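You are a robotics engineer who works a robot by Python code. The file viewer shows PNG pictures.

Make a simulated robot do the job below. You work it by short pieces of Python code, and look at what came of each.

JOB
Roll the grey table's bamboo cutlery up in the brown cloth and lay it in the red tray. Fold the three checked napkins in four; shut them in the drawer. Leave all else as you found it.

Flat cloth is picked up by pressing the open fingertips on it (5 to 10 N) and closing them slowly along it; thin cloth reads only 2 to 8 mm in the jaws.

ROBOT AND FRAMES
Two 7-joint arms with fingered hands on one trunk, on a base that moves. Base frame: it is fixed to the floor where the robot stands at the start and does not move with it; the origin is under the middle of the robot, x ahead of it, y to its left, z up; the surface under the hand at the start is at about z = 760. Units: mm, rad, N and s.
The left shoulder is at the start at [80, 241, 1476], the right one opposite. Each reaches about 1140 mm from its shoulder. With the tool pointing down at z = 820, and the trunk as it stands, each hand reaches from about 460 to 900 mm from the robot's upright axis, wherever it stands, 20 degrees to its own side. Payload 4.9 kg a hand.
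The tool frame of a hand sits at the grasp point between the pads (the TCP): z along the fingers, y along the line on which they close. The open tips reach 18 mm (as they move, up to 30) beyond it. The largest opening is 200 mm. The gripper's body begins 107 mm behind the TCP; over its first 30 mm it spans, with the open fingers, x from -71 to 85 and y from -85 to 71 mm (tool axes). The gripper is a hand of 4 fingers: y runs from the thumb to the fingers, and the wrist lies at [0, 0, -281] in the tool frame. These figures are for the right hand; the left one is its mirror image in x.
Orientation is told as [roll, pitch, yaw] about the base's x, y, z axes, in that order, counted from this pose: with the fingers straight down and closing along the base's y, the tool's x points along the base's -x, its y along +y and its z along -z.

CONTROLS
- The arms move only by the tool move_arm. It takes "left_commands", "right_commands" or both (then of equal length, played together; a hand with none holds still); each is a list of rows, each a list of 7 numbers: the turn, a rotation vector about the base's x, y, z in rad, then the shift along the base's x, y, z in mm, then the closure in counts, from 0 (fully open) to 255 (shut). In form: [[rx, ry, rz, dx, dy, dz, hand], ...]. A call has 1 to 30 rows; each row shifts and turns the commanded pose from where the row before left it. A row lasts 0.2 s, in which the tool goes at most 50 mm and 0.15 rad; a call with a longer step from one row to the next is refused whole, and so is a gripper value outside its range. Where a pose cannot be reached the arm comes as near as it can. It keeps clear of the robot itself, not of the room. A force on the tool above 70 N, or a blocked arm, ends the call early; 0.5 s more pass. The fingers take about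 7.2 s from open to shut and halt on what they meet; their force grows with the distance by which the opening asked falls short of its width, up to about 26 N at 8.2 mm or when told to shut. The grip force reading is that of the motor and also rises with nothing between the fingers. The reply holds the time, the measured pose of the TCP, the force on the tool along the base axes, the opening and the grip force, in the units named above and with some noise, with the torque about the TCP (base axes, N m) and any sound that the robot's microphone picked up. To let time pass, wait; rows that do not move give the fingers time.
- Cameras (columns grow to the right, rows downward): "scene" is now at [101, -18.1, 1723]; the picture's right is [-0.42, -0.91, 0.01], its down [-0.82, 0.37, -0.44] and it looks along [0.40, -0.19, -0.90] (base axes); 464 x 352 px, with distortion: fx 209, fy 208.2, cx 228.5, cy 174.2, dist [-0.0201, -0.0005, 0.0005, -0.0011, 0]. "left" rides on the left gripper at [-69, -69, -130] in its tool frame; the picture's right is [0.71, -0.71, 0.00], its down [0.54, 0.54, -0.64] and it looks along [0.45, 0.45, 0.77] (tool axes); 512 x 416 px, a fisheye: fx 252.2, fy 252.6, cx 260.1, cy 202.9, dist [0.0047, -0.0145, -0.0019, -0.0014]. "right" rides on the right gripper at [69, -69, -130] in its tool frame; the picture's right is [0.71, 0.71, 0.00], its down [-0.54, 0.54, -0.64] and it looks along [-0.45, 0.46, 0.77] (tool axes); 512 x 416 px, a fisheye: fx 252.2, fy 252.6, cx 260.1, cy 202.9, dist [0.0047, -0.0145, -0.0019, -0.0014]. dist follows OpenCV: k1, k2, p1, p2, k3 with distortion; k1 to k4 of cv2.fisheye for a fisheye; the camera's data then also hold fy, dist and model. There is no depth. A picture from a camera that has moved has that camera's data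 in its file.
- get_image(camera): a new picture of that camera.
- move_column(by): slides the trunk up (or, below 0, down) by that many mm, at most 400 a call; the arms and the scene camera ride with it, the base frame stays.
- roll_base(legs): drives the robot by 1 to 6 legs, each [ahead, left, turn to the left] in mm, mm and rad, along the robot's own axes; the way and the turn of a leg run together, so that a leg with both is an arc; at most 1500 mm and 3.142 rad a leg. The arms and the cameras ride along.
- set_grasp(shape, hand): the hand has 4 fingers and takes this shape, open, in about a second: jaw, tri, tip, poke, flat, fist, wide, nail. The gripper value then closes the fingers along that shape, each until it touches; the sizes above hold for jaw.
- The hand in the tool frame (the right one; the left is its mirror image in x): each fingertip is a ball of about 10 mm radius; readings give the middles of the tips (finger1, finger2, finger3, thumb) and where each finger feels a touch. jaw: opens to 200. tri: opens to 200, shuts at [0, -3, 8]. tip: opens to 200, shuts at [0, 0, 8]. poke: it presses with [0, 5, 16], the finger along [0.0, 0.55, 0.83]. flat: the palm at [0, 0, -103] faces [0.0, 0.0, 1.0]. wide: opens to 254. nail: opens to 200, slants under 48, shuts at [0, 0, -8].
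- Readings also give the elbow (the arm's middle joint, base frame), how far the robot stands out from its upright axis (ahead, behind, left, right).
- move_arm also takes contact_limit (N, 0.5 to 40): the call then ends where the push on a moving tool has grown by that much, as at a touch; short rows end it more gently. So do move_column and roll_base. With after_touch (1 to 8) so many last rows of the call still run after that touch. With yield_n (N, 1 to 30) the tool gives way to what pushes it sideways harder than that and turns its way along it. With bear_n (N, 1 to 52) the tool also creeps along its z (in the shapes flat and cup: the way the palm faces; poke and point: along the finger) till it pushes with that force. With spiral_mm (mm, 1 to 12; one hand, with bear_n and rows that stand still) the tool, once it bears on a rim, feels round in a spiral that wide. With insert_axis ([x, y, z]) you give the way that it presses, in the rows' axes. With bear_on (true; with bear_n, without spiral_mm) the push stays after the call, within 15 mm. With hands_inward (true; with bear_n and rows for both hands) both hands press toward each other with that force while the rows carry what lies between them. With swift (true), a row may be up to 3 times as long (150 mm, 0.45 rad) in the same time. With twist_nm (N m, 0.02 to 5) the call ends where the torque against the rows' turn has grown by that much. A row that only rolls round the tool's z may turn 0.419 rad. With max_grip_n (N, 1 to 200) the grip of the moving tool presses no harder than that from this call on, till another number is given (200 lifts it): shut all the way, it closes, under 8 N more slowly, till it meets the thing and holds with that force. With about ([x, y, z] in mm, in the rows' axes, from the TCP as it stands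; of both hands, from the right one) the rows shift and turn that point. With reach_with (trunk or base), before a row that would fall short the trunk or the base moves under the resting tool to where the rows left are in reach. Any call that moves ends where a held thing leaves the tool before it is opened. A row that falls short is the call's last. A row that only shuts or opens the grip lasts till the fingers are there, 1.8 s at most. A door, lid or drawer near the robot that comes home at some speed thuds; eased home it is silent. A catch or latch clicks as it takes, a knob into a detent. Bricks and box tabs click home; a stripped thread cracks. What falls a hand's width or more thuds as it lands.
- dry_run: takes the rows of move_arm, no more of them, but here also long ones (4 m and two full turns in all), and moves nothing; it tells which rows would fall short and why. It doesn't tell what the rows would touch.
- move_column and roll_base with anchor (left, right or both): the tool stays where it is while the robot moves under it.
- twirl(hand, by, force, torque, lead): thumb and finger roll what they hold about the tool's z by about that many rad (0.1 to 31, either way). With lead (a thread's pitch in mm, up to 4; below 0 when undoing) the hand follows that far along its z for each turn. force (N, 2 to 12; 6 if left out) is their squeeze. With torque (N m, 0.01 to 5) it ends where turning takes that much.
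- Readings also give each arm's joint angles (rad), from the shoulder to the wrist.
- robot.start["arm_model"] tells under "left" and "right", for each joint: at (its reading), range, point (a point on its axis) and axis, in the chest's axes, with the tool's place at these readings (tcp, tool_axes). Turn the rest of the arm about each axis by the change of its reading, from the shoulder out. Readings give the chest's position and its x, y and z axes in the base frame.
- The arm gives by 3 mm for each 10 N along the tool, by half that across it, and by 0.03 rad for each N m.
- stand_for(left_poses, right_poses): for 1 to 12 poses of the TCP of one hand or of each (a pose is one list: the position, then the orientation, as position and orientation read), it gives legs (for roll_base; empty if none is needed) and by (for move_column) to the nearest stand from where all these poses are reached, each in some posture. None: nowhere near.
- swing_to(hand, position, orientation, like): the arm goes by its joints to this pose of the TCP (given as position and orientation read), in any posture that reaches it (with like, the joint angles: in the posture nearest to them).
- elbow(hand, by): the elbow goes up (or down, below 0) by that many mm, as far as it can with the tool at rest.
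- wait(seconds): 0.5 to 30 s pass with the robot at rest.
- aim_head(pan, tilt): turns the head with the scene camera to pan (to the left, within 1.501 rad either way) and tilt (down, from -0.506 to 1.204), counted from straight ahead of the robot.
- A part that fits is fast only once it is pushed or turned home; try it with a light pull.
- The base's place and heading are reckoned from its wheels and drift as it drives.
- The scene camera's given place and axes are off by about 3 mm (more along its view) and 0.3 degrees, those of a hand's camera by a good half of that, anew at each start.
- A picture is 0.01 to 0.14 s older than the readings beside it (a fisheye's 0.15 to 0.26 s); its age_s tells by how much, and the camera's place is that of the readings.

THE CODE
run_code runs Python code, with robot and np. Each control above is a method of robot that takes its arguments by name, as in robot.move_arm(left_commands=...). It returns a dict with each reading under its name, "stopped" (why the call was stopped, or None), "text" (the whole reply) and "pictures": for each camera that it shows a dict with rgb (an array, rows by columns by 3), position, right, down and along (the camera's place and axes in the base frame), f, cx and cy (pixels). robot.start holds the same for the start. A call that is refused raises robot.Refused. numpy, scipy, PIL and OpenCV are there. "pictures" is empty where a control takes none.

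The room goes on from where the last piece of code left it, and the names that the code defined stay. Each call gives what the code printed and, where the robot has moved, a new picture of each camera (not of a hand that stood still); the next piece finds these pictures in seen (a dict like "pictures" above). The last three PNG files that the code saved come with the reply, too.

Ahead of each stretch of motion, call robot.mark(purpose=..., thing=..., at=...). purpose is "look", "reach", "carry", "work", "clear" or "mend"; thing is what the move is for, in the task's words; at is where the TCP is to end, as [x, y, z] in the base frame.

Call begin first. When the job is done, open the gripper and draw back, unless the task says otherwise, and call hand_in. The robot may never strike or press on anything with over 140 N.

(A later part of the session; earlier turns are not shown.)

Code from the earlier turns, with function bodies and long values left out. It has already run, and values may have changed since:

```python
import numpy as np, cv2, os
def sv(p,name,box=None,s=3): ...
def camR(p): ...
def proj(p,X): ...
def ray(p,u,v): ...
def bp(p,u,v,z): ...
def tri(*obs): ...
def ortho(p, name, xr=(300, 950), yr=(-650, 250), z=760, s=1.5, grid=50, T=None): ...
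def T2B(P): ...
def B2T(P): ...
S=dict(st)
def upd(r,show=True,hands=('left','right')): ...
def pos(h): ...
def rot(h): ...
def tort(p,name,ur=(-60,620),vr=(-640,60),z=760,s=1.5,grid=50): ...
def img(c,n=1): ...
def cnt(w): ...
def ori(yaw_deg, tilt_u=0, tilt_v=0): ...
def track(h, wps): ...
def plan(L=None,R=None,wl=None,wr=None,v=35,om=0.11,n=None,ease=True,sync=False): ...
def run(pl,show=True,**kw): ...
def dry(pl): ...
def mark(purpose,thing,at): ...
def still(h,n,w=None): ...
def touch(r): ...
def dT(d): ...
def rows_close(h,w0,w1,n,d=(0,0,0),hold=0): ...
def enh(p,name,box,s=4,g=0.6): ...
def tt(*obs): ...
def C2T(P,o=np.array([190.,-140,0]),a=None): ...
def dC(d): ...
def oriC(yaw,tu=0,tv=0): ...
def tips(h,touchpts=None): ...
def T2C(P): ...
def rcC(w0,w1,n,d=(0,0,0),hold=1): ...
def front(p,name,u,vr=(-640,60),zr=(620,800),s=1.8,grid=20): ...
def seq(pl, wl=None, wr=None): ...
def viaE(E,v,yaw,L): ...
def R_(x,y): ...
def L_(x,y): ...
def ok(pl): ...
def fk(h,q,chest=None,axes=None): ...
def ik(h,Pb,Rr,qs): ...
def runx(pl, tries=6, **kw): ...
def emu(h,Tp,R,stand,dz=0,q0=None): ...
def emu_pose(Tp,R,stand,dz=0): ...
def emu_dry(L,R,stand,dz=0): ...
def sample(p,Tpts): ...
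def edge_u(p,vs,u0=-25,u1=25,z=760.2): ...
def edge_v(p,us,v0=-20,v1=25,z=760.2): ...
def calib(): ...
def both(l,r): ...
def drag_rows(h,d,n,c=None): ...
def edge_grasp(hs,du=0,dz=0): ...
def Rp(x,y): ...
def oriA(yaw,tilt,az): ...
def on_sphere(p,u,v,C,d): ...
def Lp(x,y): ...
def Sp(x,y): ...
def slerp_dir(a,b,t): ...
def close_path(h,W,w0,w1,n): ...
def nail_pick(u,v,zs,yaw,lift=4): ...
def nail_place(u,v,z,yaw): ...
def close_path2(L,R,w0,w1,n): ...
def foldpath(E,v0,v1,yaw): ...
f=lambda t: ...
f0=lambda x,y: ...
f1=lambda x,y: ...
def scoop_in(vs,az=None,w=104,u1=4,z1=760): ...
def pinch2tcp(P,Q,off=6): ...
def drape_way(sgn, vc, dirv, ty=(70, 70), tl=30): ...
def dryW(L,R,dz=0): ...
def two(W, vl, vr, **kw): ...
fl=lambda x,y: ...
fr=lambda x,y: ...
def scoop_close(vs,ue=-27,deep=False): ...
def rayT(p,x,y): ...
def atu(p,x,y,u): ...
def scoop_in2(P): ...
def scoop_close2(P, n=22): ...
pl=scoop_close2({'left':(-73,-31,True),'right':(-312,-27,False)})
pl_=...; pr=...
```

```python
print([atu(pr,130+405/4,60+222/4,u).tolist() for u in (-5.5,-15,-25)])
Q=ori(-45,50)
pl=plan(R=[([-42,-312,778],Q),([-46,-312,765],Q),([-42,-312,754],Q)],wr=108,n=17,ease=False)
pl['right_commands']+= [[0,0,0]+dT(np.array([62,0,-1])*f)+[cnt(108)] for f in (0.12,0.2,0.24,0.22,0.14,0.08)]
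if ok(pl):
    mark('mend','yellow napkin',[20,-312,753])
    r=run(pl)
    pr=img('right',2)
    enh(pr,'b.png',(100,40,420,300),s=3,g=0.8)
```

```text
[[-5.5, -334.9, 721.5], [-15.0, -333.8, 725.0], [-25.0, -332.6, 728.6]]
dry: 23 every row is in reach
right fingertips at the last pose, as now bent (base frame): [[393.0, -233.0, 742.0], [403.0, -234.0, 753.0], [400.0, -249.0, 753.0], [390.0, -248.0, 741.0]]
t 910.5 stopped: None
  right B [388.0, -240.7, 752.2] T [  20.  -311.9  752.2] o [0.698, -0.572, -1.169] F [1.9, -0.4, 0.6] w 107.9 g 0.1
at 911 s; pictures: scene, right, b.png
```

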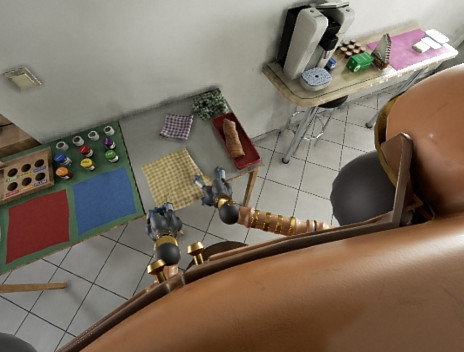

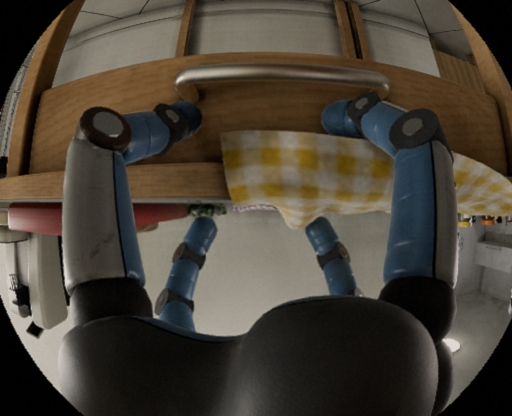

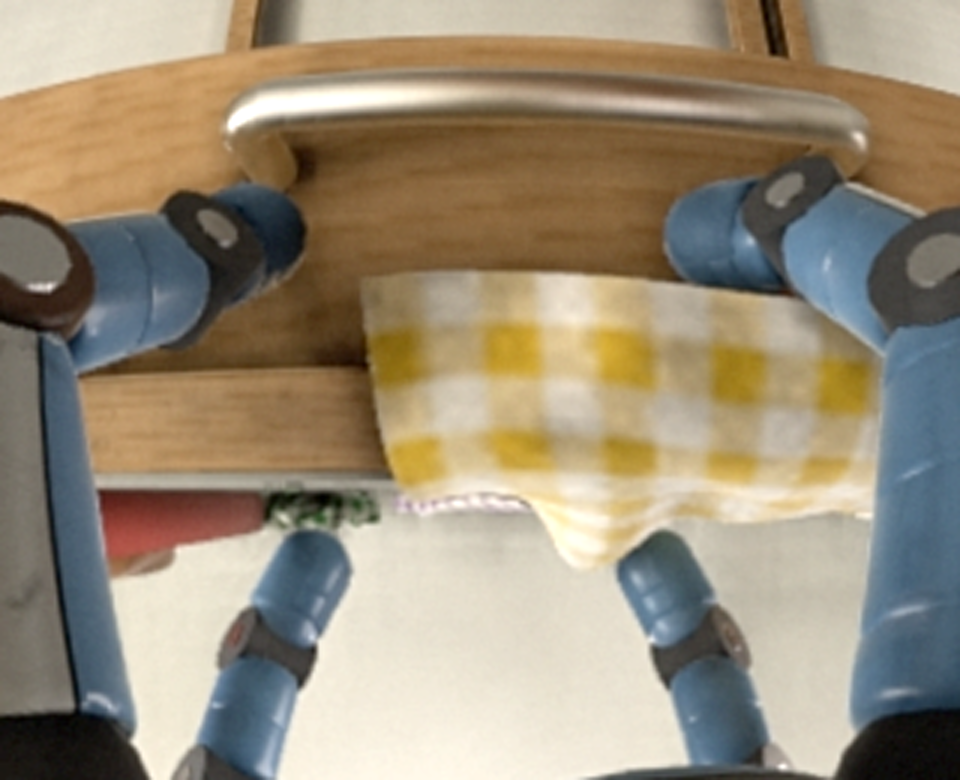

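```python
pl=scoop_close2({'right':(-311,-27,True)},n=21)
if ok(pl):
    mark('mend','yellow napkin',[-27,-311,779])
    r=runx(pl,max_grip_n=12)
    pr=img('right',2)
    enh(pr,'b.png',(130,60,400,270),s=4,g=0.8)
```

```text
dry: 22 every row is in reach
right fingertips at the last pose, as now bent (base frame): [[328.0, -182.0, 740.0], [385.0, -192.0, 809.0], [369.0, -282.0, 809.0], [312.0, -271.0, 740.0]]
t 915.5 stopped: None
  right B [342.3, -230.8, 779.3] T [ -26.7 -310.   779.3] o [0.698, -0.572, -1.169] F [0.4, -2.0, -0.8] w 25.1 g 11.8
at 915 s; pictures: scene, right, b.png
```

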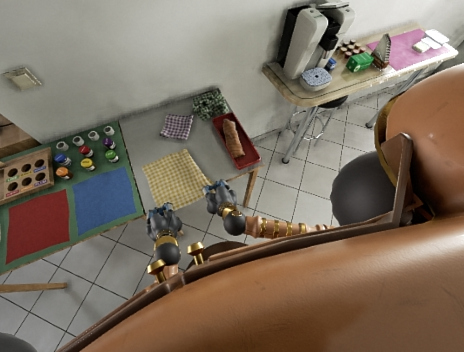

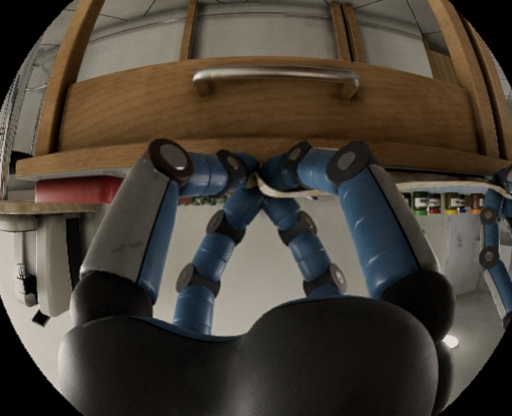

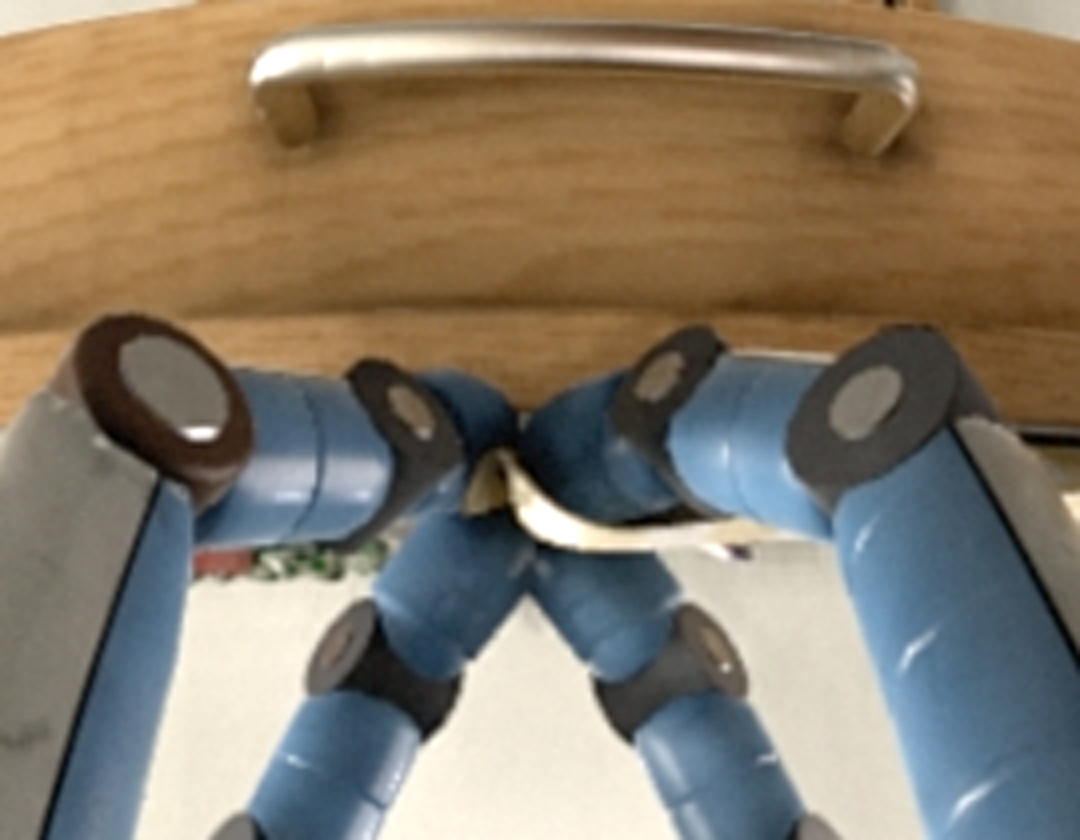

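```python
W=[(-18,815,45),(45,900,36),(150,1005,28),(245,1076,25)]
pl=two(W,[-72,-68,-62,-60],[-310,-306,-301,-300],v=28,om=0.08)
print(len(pl['left_commands']))
if ok(pl):
    mark('work','yellow napkin',[245,-60,1076])
    r=runx(pl)
    pl_=img('left',2); pr=img('right',2); ps=img('scene',4)
    enh(ps,'a.png',(100,70,260,220),s=6,g=0.8)
```

```text
17
dry: 17 every row is in reach
left fingertips at the last pose, as now bent (base frame): [[646.0, -39.0, 1068.0], [662.0, -41.0, 1075.0], [661.0, -26.0, 1076.0], [649.0, -22.0, 1067.0]]
right fingertips at the last pose, as now bent (base frame): [[607.0, -258.0, 1070.0], [622.0, -262.0, 1077.0], [617.0, -276.0, 1078.0], [602.0, -277.0, 1068.0]]
t 920.1 stopped: None
  left B [652.8, -31.6, 1075.5] T [ 244.8  -60.4 1075.5] o [0.319, 0.311, -2.482] F [1.2, -0.1, -1.0] w 15.5 g 11.9
  right B [611.6, -267.5, 1076.1] T [ 244.9 -299.8 1076.1] o [0.325, -0.307, -1.018] F [-0.5, -0.2, -2.7] w 17.5 g 12.2
at 922 s; pictures: scene, right, left, a.png
```

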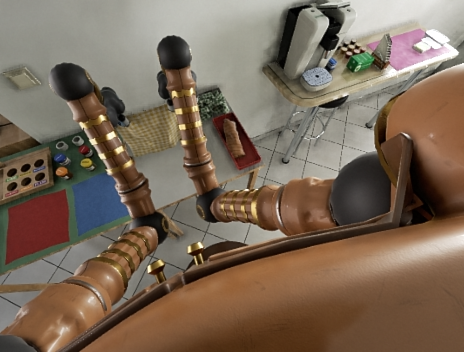

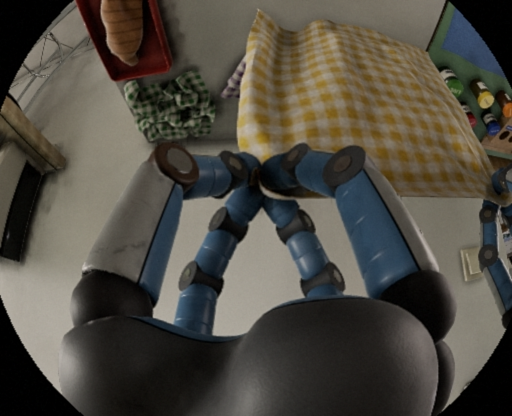

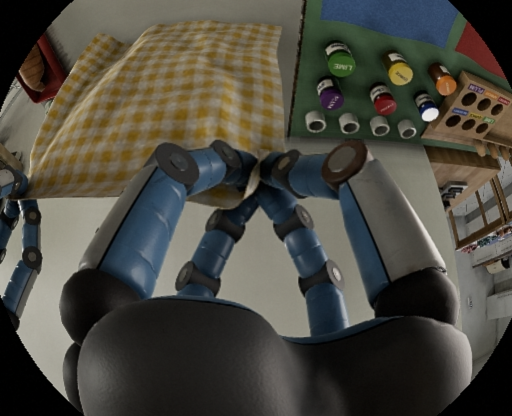

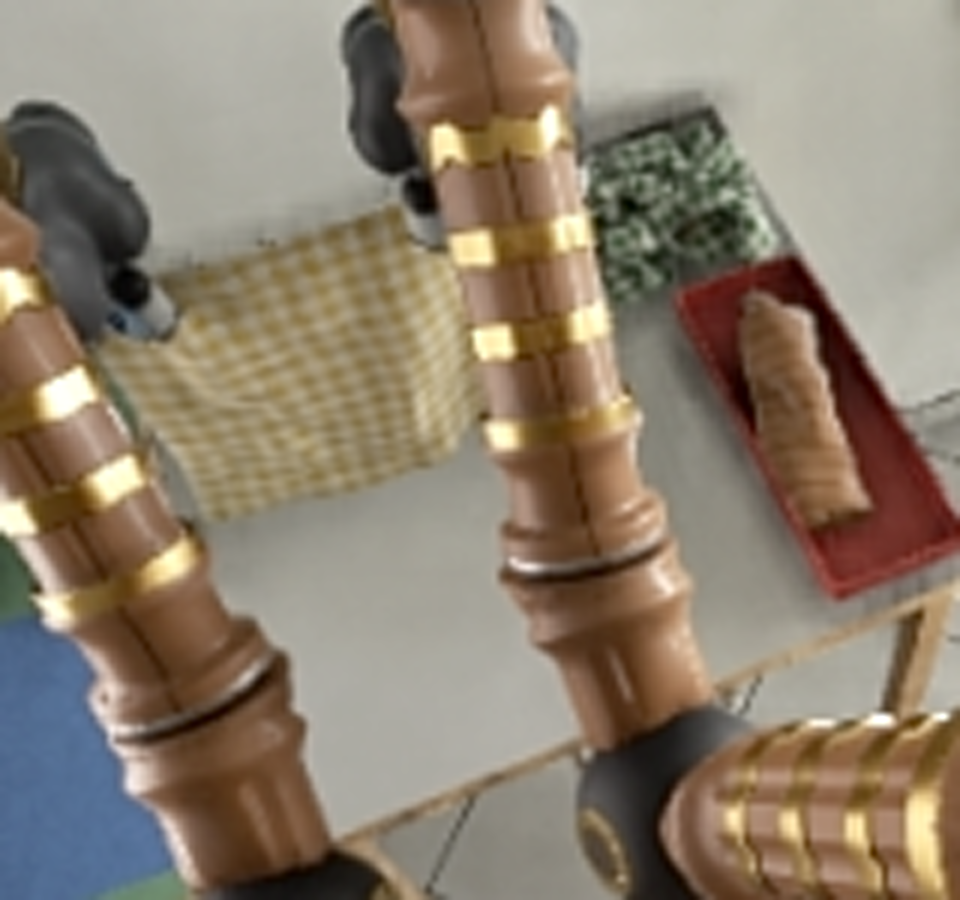

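```python
enh(pr,'a.png',(220,0,500,120),s=4,g=0.8); enh(pl_,'b.png',(50,0,330,120),s=4,g=0.8)
print(tt((pr,258,9),(pl_,98,33)), tt((pr,428,50),(pl_,282,27)), tt((pr,326,19),(pl_,152,25)))
print(tt((pl_,282,27),(ps,100+215/6,70+517/6)))
```

```text
(array([ 231.3, -302.6,  811.5]), array([2.4, 2.4])) (array([262.8, -29.1, 808.3]), array([0.8, 0.8])) (array([ 242. , -210.9,  812.7]), array([1.6, 1.6]))
(array([258.1, -35. , 823.8]), array([5., 5.]))
at 922 s; pictures: a.png, b.png
```

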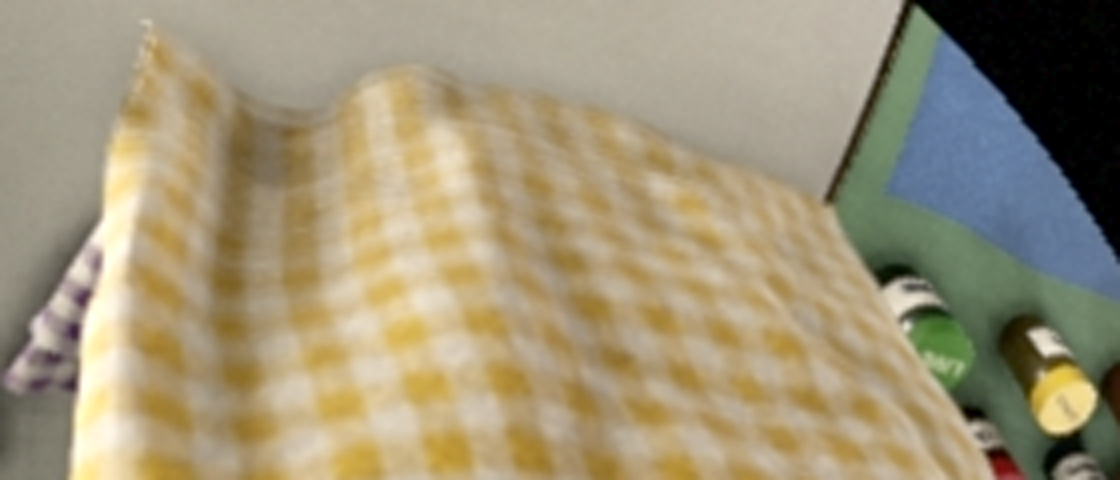

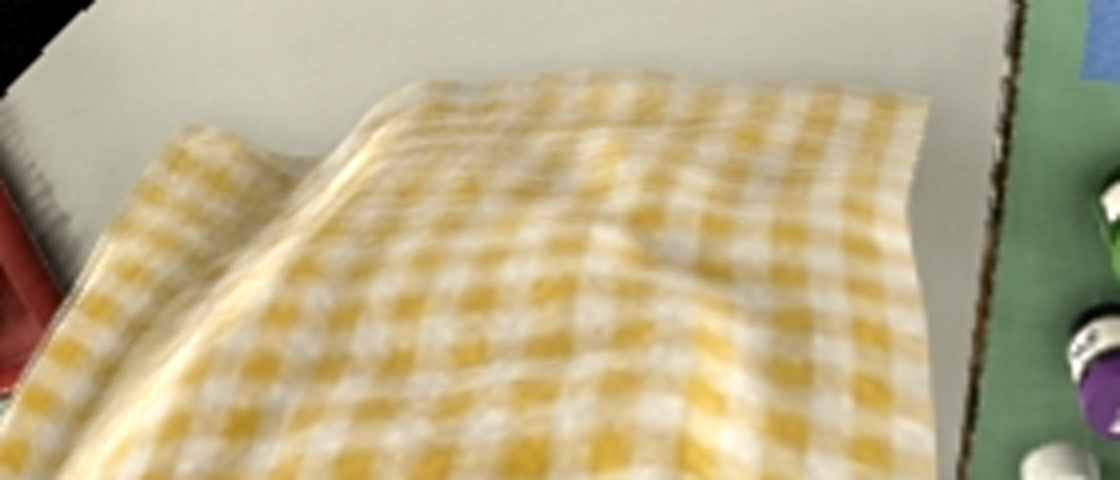

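```python
W=[(150,1060,20),(58,1040,14)]
pl=two(W,[-60,-60],[-300,-300],v=24,om=0.08)
print(len(pl['left_commands']))
a=ok(pl)
W2=[(85,1018,10),(135,975,6),(205,918,4)]
pl2=two(W+W2,-60,-300,v=24,om=0.08)
b=ok(pl2)
if a and b:
    mark('work','yellow napkin',[205,-60,918])
    r=runx(pl)
    pl2=two(W2,-60,-300,v=18,om=0.08)
    if not r['stopped']: r=runx(pl2)
    pl_=img('left',2); pr=img('right',2); ps=img('scene',4)
    tort(ps,'a.png',ur=(-30,420),vr=(-420,60),z=764,s=1.8,grid=50)
    tort(pl_,'b.png',ur=(0,300),vr=(-360,20),z=763,s=2.6,grid=50)
    tort(pr,'c.png',ur=(0,300),vr=(-360,20),z=763,s=2.6,grid=50)
```

```text
10
dry: 10 left hand would fall short: row 3, 4 (row 3: the arm would meet the other arm; short by 22.0 mm and 0.017 rad; another posture of the arm reaches the last pose; with reach_with the robot looks for a place from which the rows are in reach)
right hand would fall short: row 3, 4 (row 3: the arm would meet the other arm; short by 12.0 mm and 0.017 rad; another posture of the arm reaches the last pose; with reach_with the robot looks for a place from which the rows are in reach)
left fingertips at the last pose, as now bent (base frame): [[461.0, -6.0, 1034.0], [479.0, -8.0, 1038.0], [477.0, 6.0, 1039.0], [464.0, 10.0, 1033.0]]
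right fingertips at the last pose, as now bent (base frame): [[422.0, -226.0, 1034.0], [439.0, -230.0, 1037.0], [433.0, -243.0, 1039.0], [418.0, -244.0, 1032.0]]
dry: 18 left hand would fall short: row 3, 4 (row 3: the arm would meet the other arm; short by 24.0 mm and 0.017 rad; another posture of the arm reaches the last pose; with reach_with the robot looks for a place from which the rows are in reach)
right hand would fall short: row 3, 4 (row 3: the arm would meet the other arm; short by 12.0 mm and 0.017 rad; another posture of the arm reaches the last pose; with reach_with the robot looks for a place from which the rows are in reach)
left fingertips at the last pose, as now bent (base frame): [[604.0, -31.0, 913.0], [623.0, -33.0, 914.0], [621.0, -19.0, 916.0], [607.0, -15.0, 912.0]]
right fingertips at the last pose, as now bent (base frame): [[566.0, -251.0, 914.0], [583.0, -255.0, 914.0], [578.0, -268.0, 916.0], [561.0, -269.0, 912.0]]
at 922 s; pictures: scene
```

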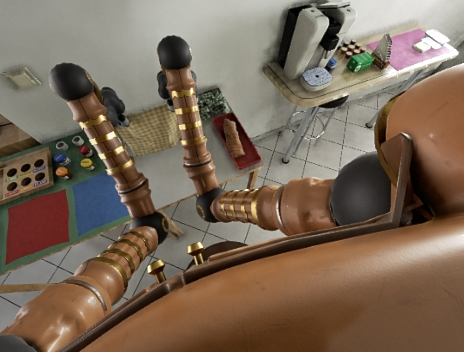

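```python
print(B2T(np.array(S['left_elbow'])),B2T(np.array(S['right_elbow'])),S['left_joint angles'],S['right_joint angles'])
for W in ([(150,1058,25),(58,1040,22)],[(150,1058,12),(58,1040,5)],[(150,1058,32),(58,1040,30)],[(190,1050,25),(58,1040,18)]):
    for v in (24,15):
        pl=two(W,-60,-300,v=v,om=0.08)
        r=robot.dry_run(**pl); print(W,v,r['text'][:260].split('left fingertips')[0])
```

```text
[-175.05641238  -67.1360744  1034.        ] [-188.60079191 -268.47298056 1048.        ] [-0.531, 0.49, 0.374, 2.042, -0.276, -2.03, -0.82] [-0.792, 0.56, 0.668, 2.035, -0.424, -1.974, -0.916]
[(150, 1058, 25), (58, 1040, 22)] 24 left hand would fall short: row 5, 6 (row 5: the arm would meet the other arm; short by 23.0 mm and 0.0 rad; another posture of the arm reaches the last pose; with reach_with the robot looks for a place from which the rows are in reach)
right hand would fall s
[(150, 1058, 25), (58, 1040, 22)] 15 left hand would fall short: row 7, 8 (row 7: the arm would meet the other arm; short by 13.0 mm and 0.0 rad; another posture of the arm reaches the last pose; with reach_with the robot looks for a place from which the rows are in reach)
right hand would fall s
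[(150, 1058, 12), (58, 1040, 5)] 24 every row is in reach

[(150, 1058, 12), (58, 1040, 5)] 15 left hand would fall short: row 3 (row 3: the arm would meet the other arm; short by 8.0 mm and 0.017 rad; another posture of the arm reaches the last pose; with reach_with the robot looks for a place from which the rows are in reach)
right hand would fall sho
[(150, 1058, 32), (58, 1040, 30)] 24 every row is in reach

[(150, 1058, 32), (58, 1040, 30)] 15 every row is in reach

[(190, 1050, 25), (58, 1040, 18)] 24 left hand would fall short: row 6, 7 (row 6: the arm would meet the other arm; short by 19.0 mm and 0.017 rad; another posture of the arm reaches the last pose; with reach_with the robot looks for a place from which the rows are in reach)
right hand would fall
[(190, 1050, 25), (58, 1040, 18)] 15 left hand would fall short: row 8 (row 8: the arm would meet the other arm; short by 8.0 mm and 0.0 rad; another posture of the arm reaches the last pose; with reach_with the robot looks for a place from which the rows are in reach)
right hand would fall short
at 922 s; pictures: scene
```

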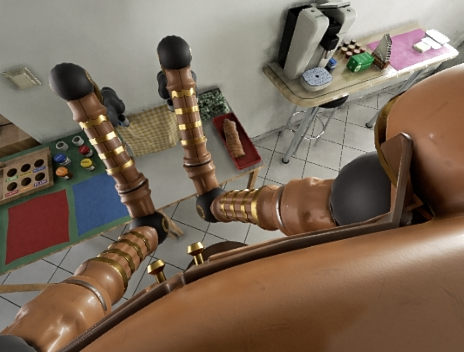

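```python
W=[(150,1058,32),(58,1040,30)]
for W2 in ([(85,1018,26),(135,975,18),(205,918,10)],[(85,1018,30),(135,975,26),(205,918,16)],[(85,1018,30),(135,975,30),(205,918,26)]):
    a=two(W,-60,-300,v=22,om=0.08)
    full=two(W+W2,-60,-300,v=20,om=0.08)
    r=robot.dry_run(**full); print(W2,len(full['left_commands']),r['text'][:260].split('left fingertips')[0])
```

```text
[(85, 1018, 26), (135, 975, 18), (205, 918, 10)] 22 every row is in reach

[(85, 1018, 30), (135, 975, 26), (205, 918, 16)] 22 every row is in reach

[(85, 1018, 30), (135, 975, 30), (205, 918, 26)] 22 every row is in reach
at 922 s; pictures: scene
```

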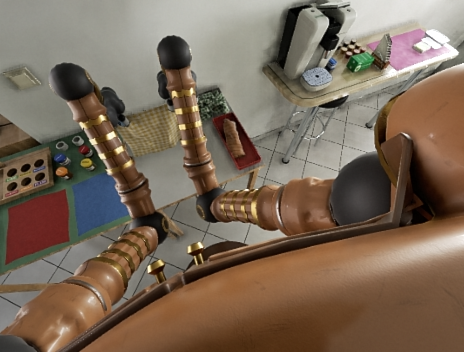

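```python
W=[(150,1058,32),(52,1040,30)]
W2=[(80,1018,26),(130,975,18),(200,918,10)]
pl=two(W,-60,-300,v=22,om=0.08)
if ok(pl):
    mark('work','yellow napkin',[200,-60,918])
    r=runx(pl)
    pl2=two(W2,-60,-300,v=18,om=0.08)
    if not r['stopped'] and ok(pl2): r=runx(pl2)
    pl_=img('left',2); pr=img('right',2); ps=img('scene',4)
    tort(ps,'a.png',ur=(-30,420),vr=(-420,60),z=764,s=1.8,grid=50)
    tort(pl_,'b.png',ur=(0,300),vr=(-360,20),z=763,s=2.6,grid=50)
    tort(pr,'c.png',ur=(0,300),vr=(-360,20),z=763,s=2.6,grid=50)
```

```text
dry: 11 every row is in reach
left fingertips at the last pose, as now bent (base frame): [[457.0, -5.0, 1032.0], [473.0, -7.0, 1041.0], [471.0, 7.0, 1041.0], [460.0, 11.0, 1031.0]]
right fingertips at the last pose, as now bent (base frame): [[418.0, -225.0, 1032.0], [433.0, -229.0, 1040.0], [427.0, -242.0, 1041.0], [414.0, -243.0, 1030.0]]
t 926.3 stopped: None
  left B [463.3, 2.4, 1040.3] T [  52.3  -59.5 1040.3] o [0.386, 0.358, -2.452] F [-0.1, -2.7, -1.3] w 15.5 g 12.2
  right B [421.2, -234.7, 1040.1] T [  51.7 -300.3 1040.1] o [0.38, -0.365, -1.021] F [1.2, -0.7, -2.5] w 17.5 g 11.7
dry: 13 every row is in reach
left fingertips at the last pose, as now bent (base frame): [[599.0, -31.0, 912.0], [617.0, -33.0, 915.0], [616.0, -18.0, 916.0], [603.0, -14.0, 910.0]]
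right fingertips at the last pose, as now bent (base frame): [[561.0, -250.0, 913.0], [579.0, -254.0, 915.0], [572.0, -268.0, 916.0], [557.0, -268.0, 910.0]]
t 930.7 stopped: None
  left B [607.6, -23.7, 917.1] T [199.  -60.4 917.1] o [0.129, 0.12, -2.524] F [2.8, -2.2, -1.8] w 15.5 g 12.1
  right B [567.3, -259.7, 918.4] T [ 199.9 -299.8  918.4] o [0.124, -0.126, -0.97] F [1.3, 0.4, -1.6] w 17.5 g 12.2
at 931 s; pictures: scene, right, left, a.png, b.png, c.png
```

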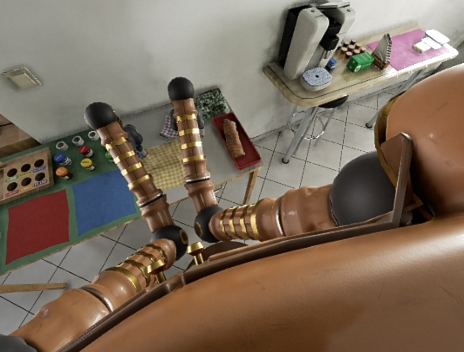

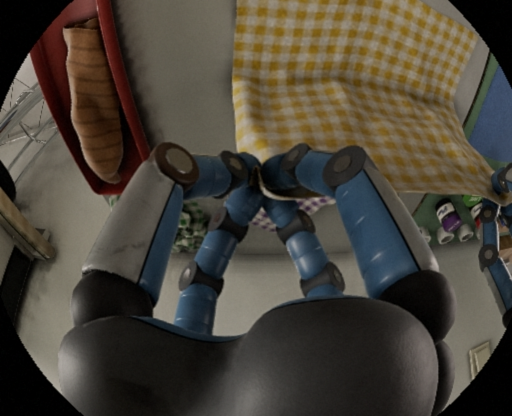

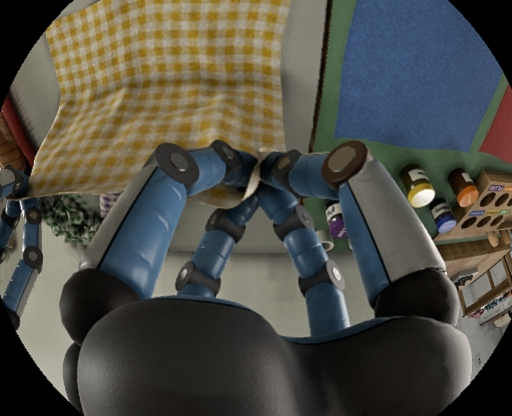

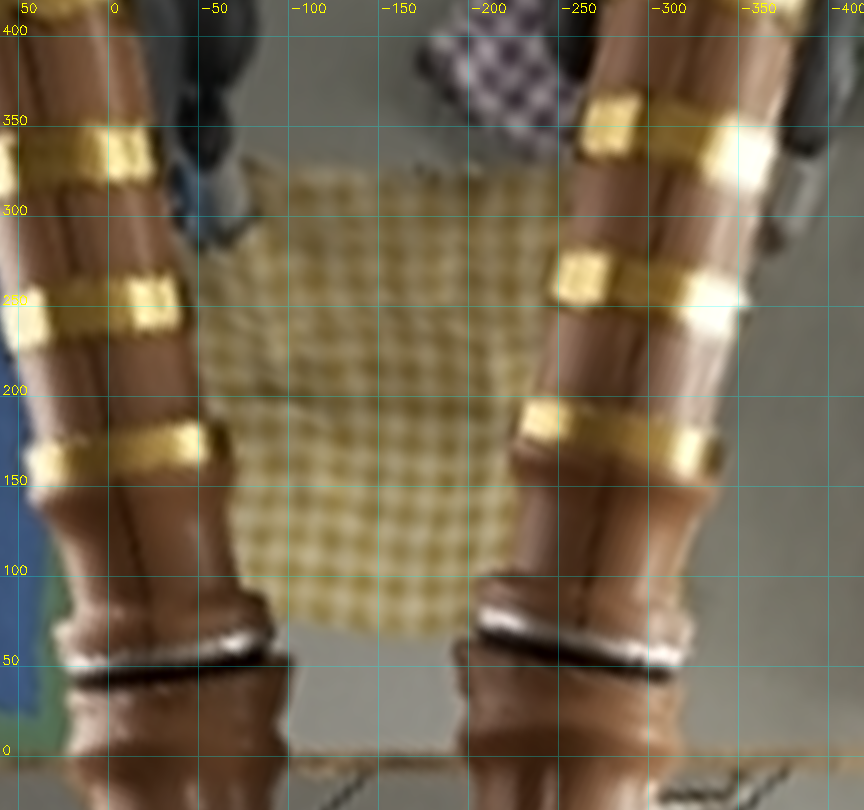

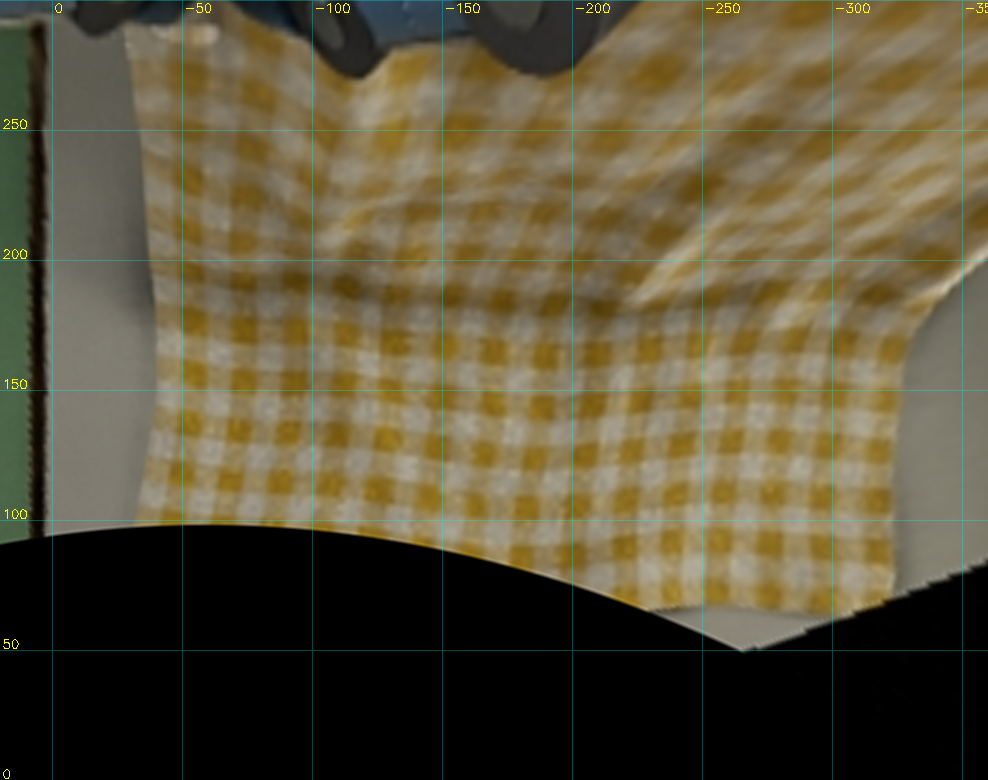

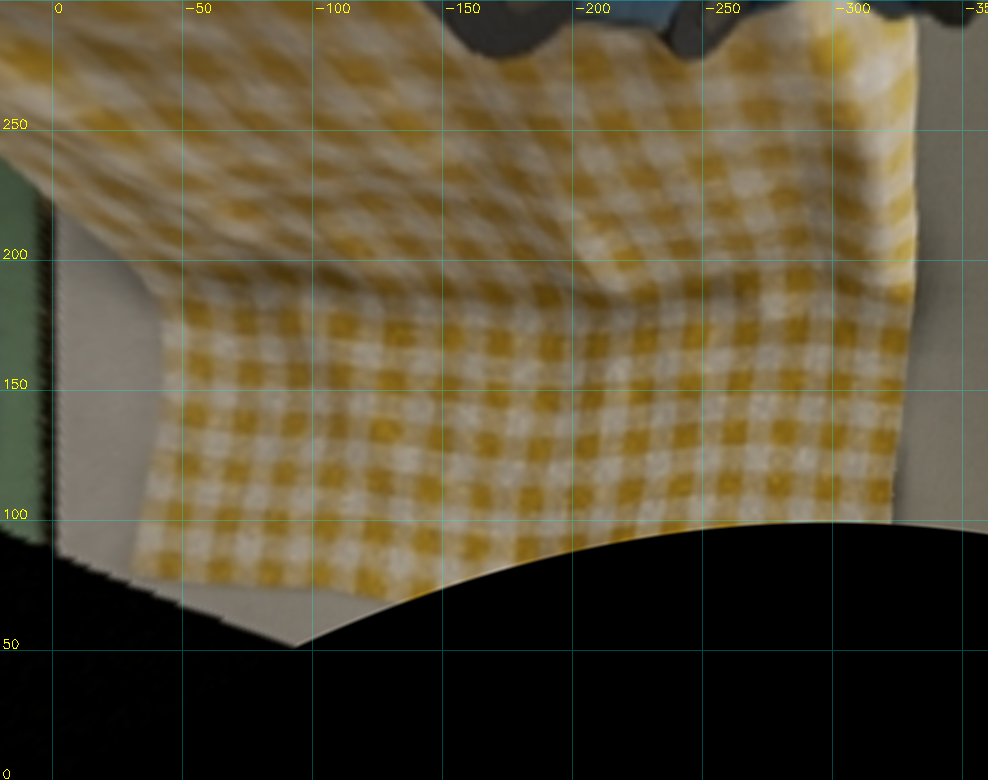

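```python
def twoLR(WL,WR,**kw):
    return plan(L=[([u,v,z],ori(-135,t)) for (u,v,z,t) in WL],R=[([u,v,z],ori(-45,t)) for (u,v,z,t) in WR],sync=True,**kw)
WL=[(207,-60,897,10),(182,-59,880,11),(135,-57,850,12),(106,-55,805,13)]
WR=[(201,-300,895,10),(172,-299,878,11),(120,-298,849,12),(88,-296,805,13)]
pl=twoLR(WL,WR,v=16,om=0.08)
print(len(pl['left_commands']))
if ok(pl):
    mark('work','yellow napkin',[106,-55,805])
    r=runx(pl)
    pl_=img('left',2); pr=img('right',2); ps=img('scene',4)
    tort(ps,'a.png',ur=(-30,420),vr=(-420,60),z=770,s=1.8,grid=50)
    tort(pl_,'b.png',ur=(0,240),vr=(-260,20),z=763,s=3.5,grid=50)
    tort(pr,'c.png',ur=(0,240),vr=(-380,-100),z=763,s=3.5,grid=50)
```

```text
13
dry: 13 every row is in reach
left fingertips at the last pose, as now bent (base frame): [[510.0, -10.0, 799.0], [527.0, -11.0, 803.0], [525.0, 3.0, 804.0], [512.0, 7.0, 798.0]]
right fingertips at the last pose, as now bent (base frame): [[452.0, -227.0, 799.0], [469.0, -231.0, 802.0], [464.0, -244.0, 803.0], [448.0, -245.0, 797.0]]
t 934.8 stopped: None
  left B [517.4, -3.0, 805.8] T [106.5 -55.5 805.8] o [0.162, 0.162, -2.519] F [0.1, 0.0, -0.7] w 15.5 g 12.4
  right B [457.9, -237.2, 804.4] T [  88.2 -296.4  804.4] o [0.159, -0.15, -0.97] F [0.8, 1.2, -2.1] w 17.5 g 11.5
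at 935 s; pictures: scene, right, left, a.png, b.png, c.png
```

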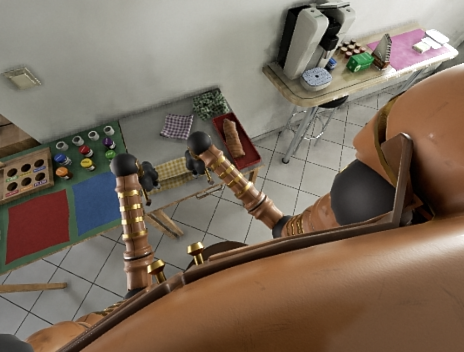

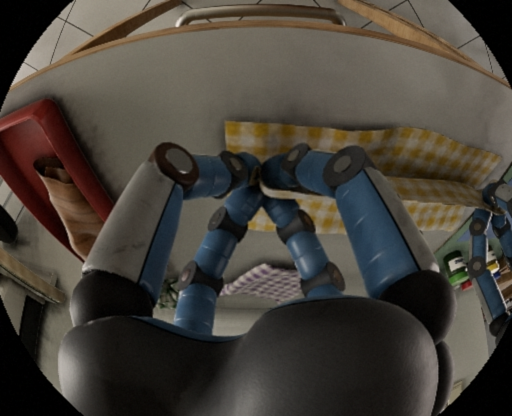

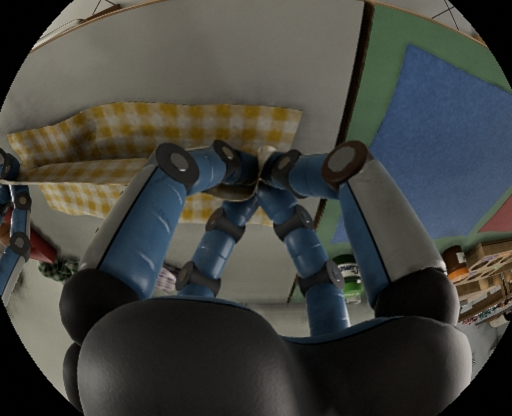

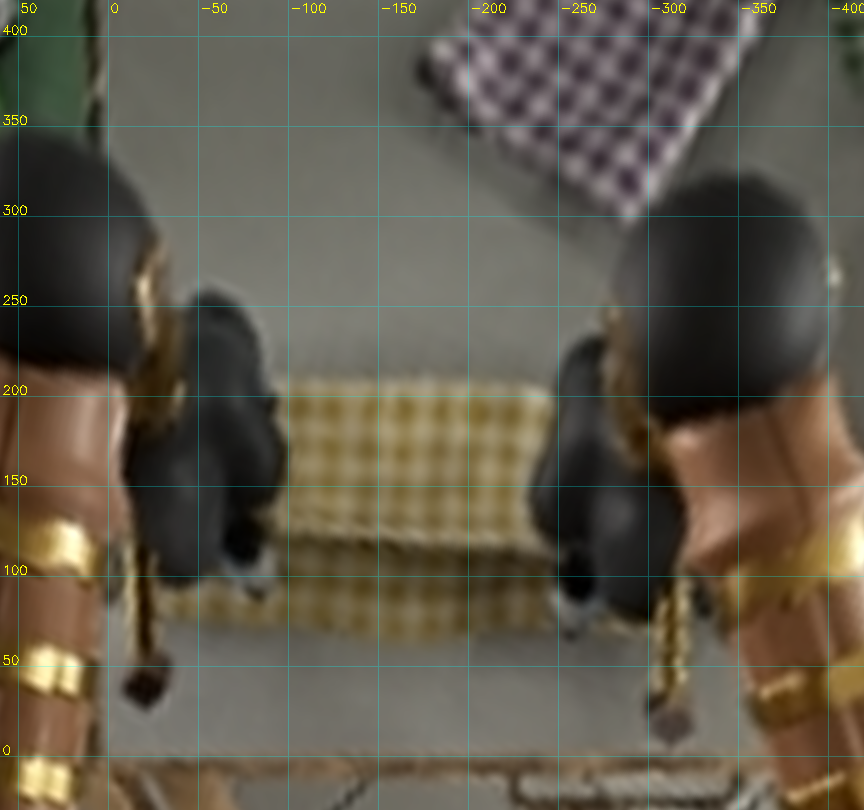

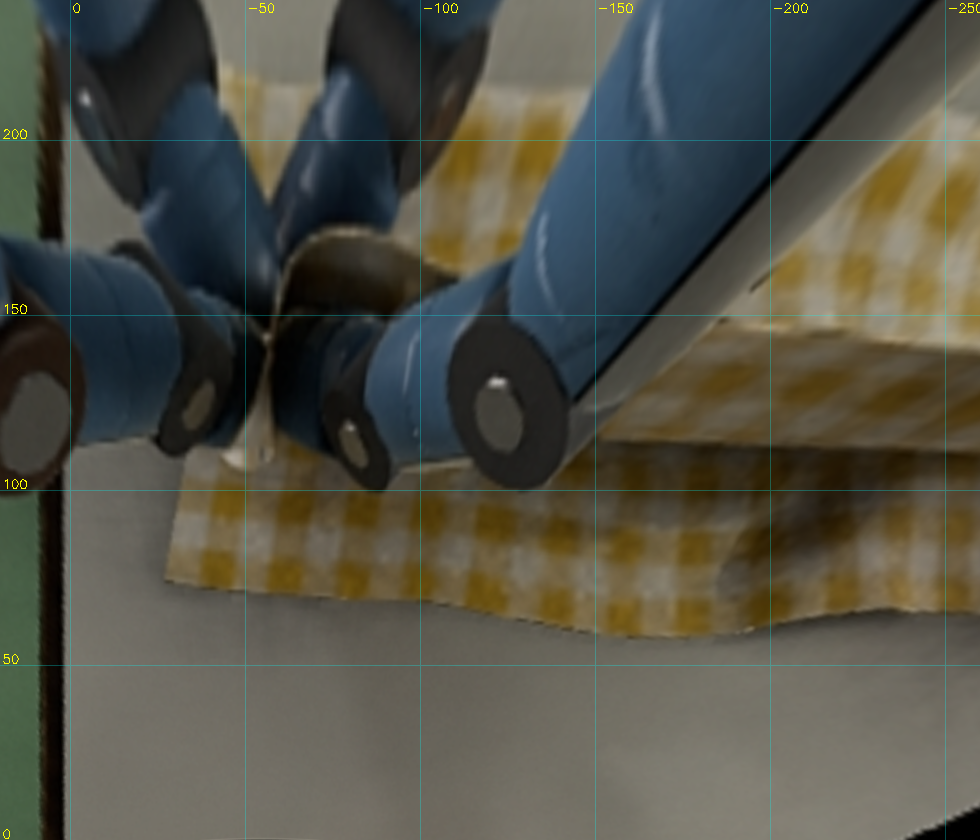

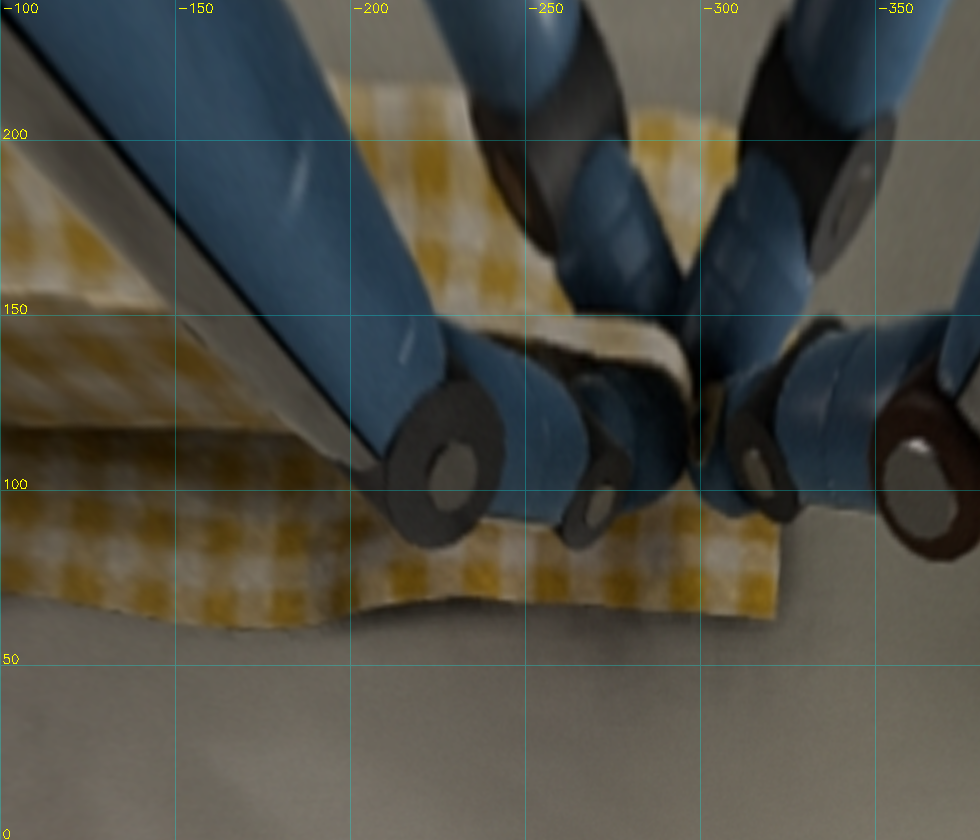

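```python
pl=twoLR([(98,-54,791,12)],[(80,-297,791,12)],n=3,ease=False)
l=pl['left_commands']+rows_close('left',16,56,8,d=(-9,0,10))
rr=pl['right_commands']+rows_close('right',18,56,8,d=(-9,0,10))
pl=both(l,rr)
if ok(pl):
    mark('clear','yellow napkin',[89,-54,801])
    r=runx(pl)
    pl_=img('left',2); pr=img('right',2); ps=img('scene',4)
    tort(ps,'a.png',ur=(-30,420),vr=(-420,60),z=770,s=1.8,grid=50)
    tort(pl_,'b.png',ur=(0,240),vr=(-260,20),z=765,s=3.5,grid=50)
    tort(pr,'c.png',ur=(0,240),vr=(-380,-100),z=765,s=3.5,grid=50)
```

```text
dry: 11 every row is in reach
left fingertips at the last pose, as now bent (base frame): [[493.0, -6.0, 795.0], [510.0, -7.0, 799.0], [508.0, 7.0, 800.0], [495.0, 12.0, 794.0]]
right fingertips at the last pose, as now bent (base frame): [[435.0, -225.0, 796.0], [452.0, -228.0, 799.0], [446.0, -242.0, 800.0], [431.0, -242.0, 794.0]]
t 938.2 stopped: None
  left B [500.6, 2.1, 801.0] T [ 89.1 -53.4 801. ] o [0.15, 0.145, -2.52] F [2.3, -0.7, -1.0] w 56.8 g 0.1
  right B [440.7, -233.9, 802.3] T [  70.7 -296.1  802.3] o [0.148, -0.154, -0.97] F [0.2, 0.4, -2.0] w 55.4 g 0.1
at 938 s; pictures: scene, right, left, a.png, b.png, c.png
```

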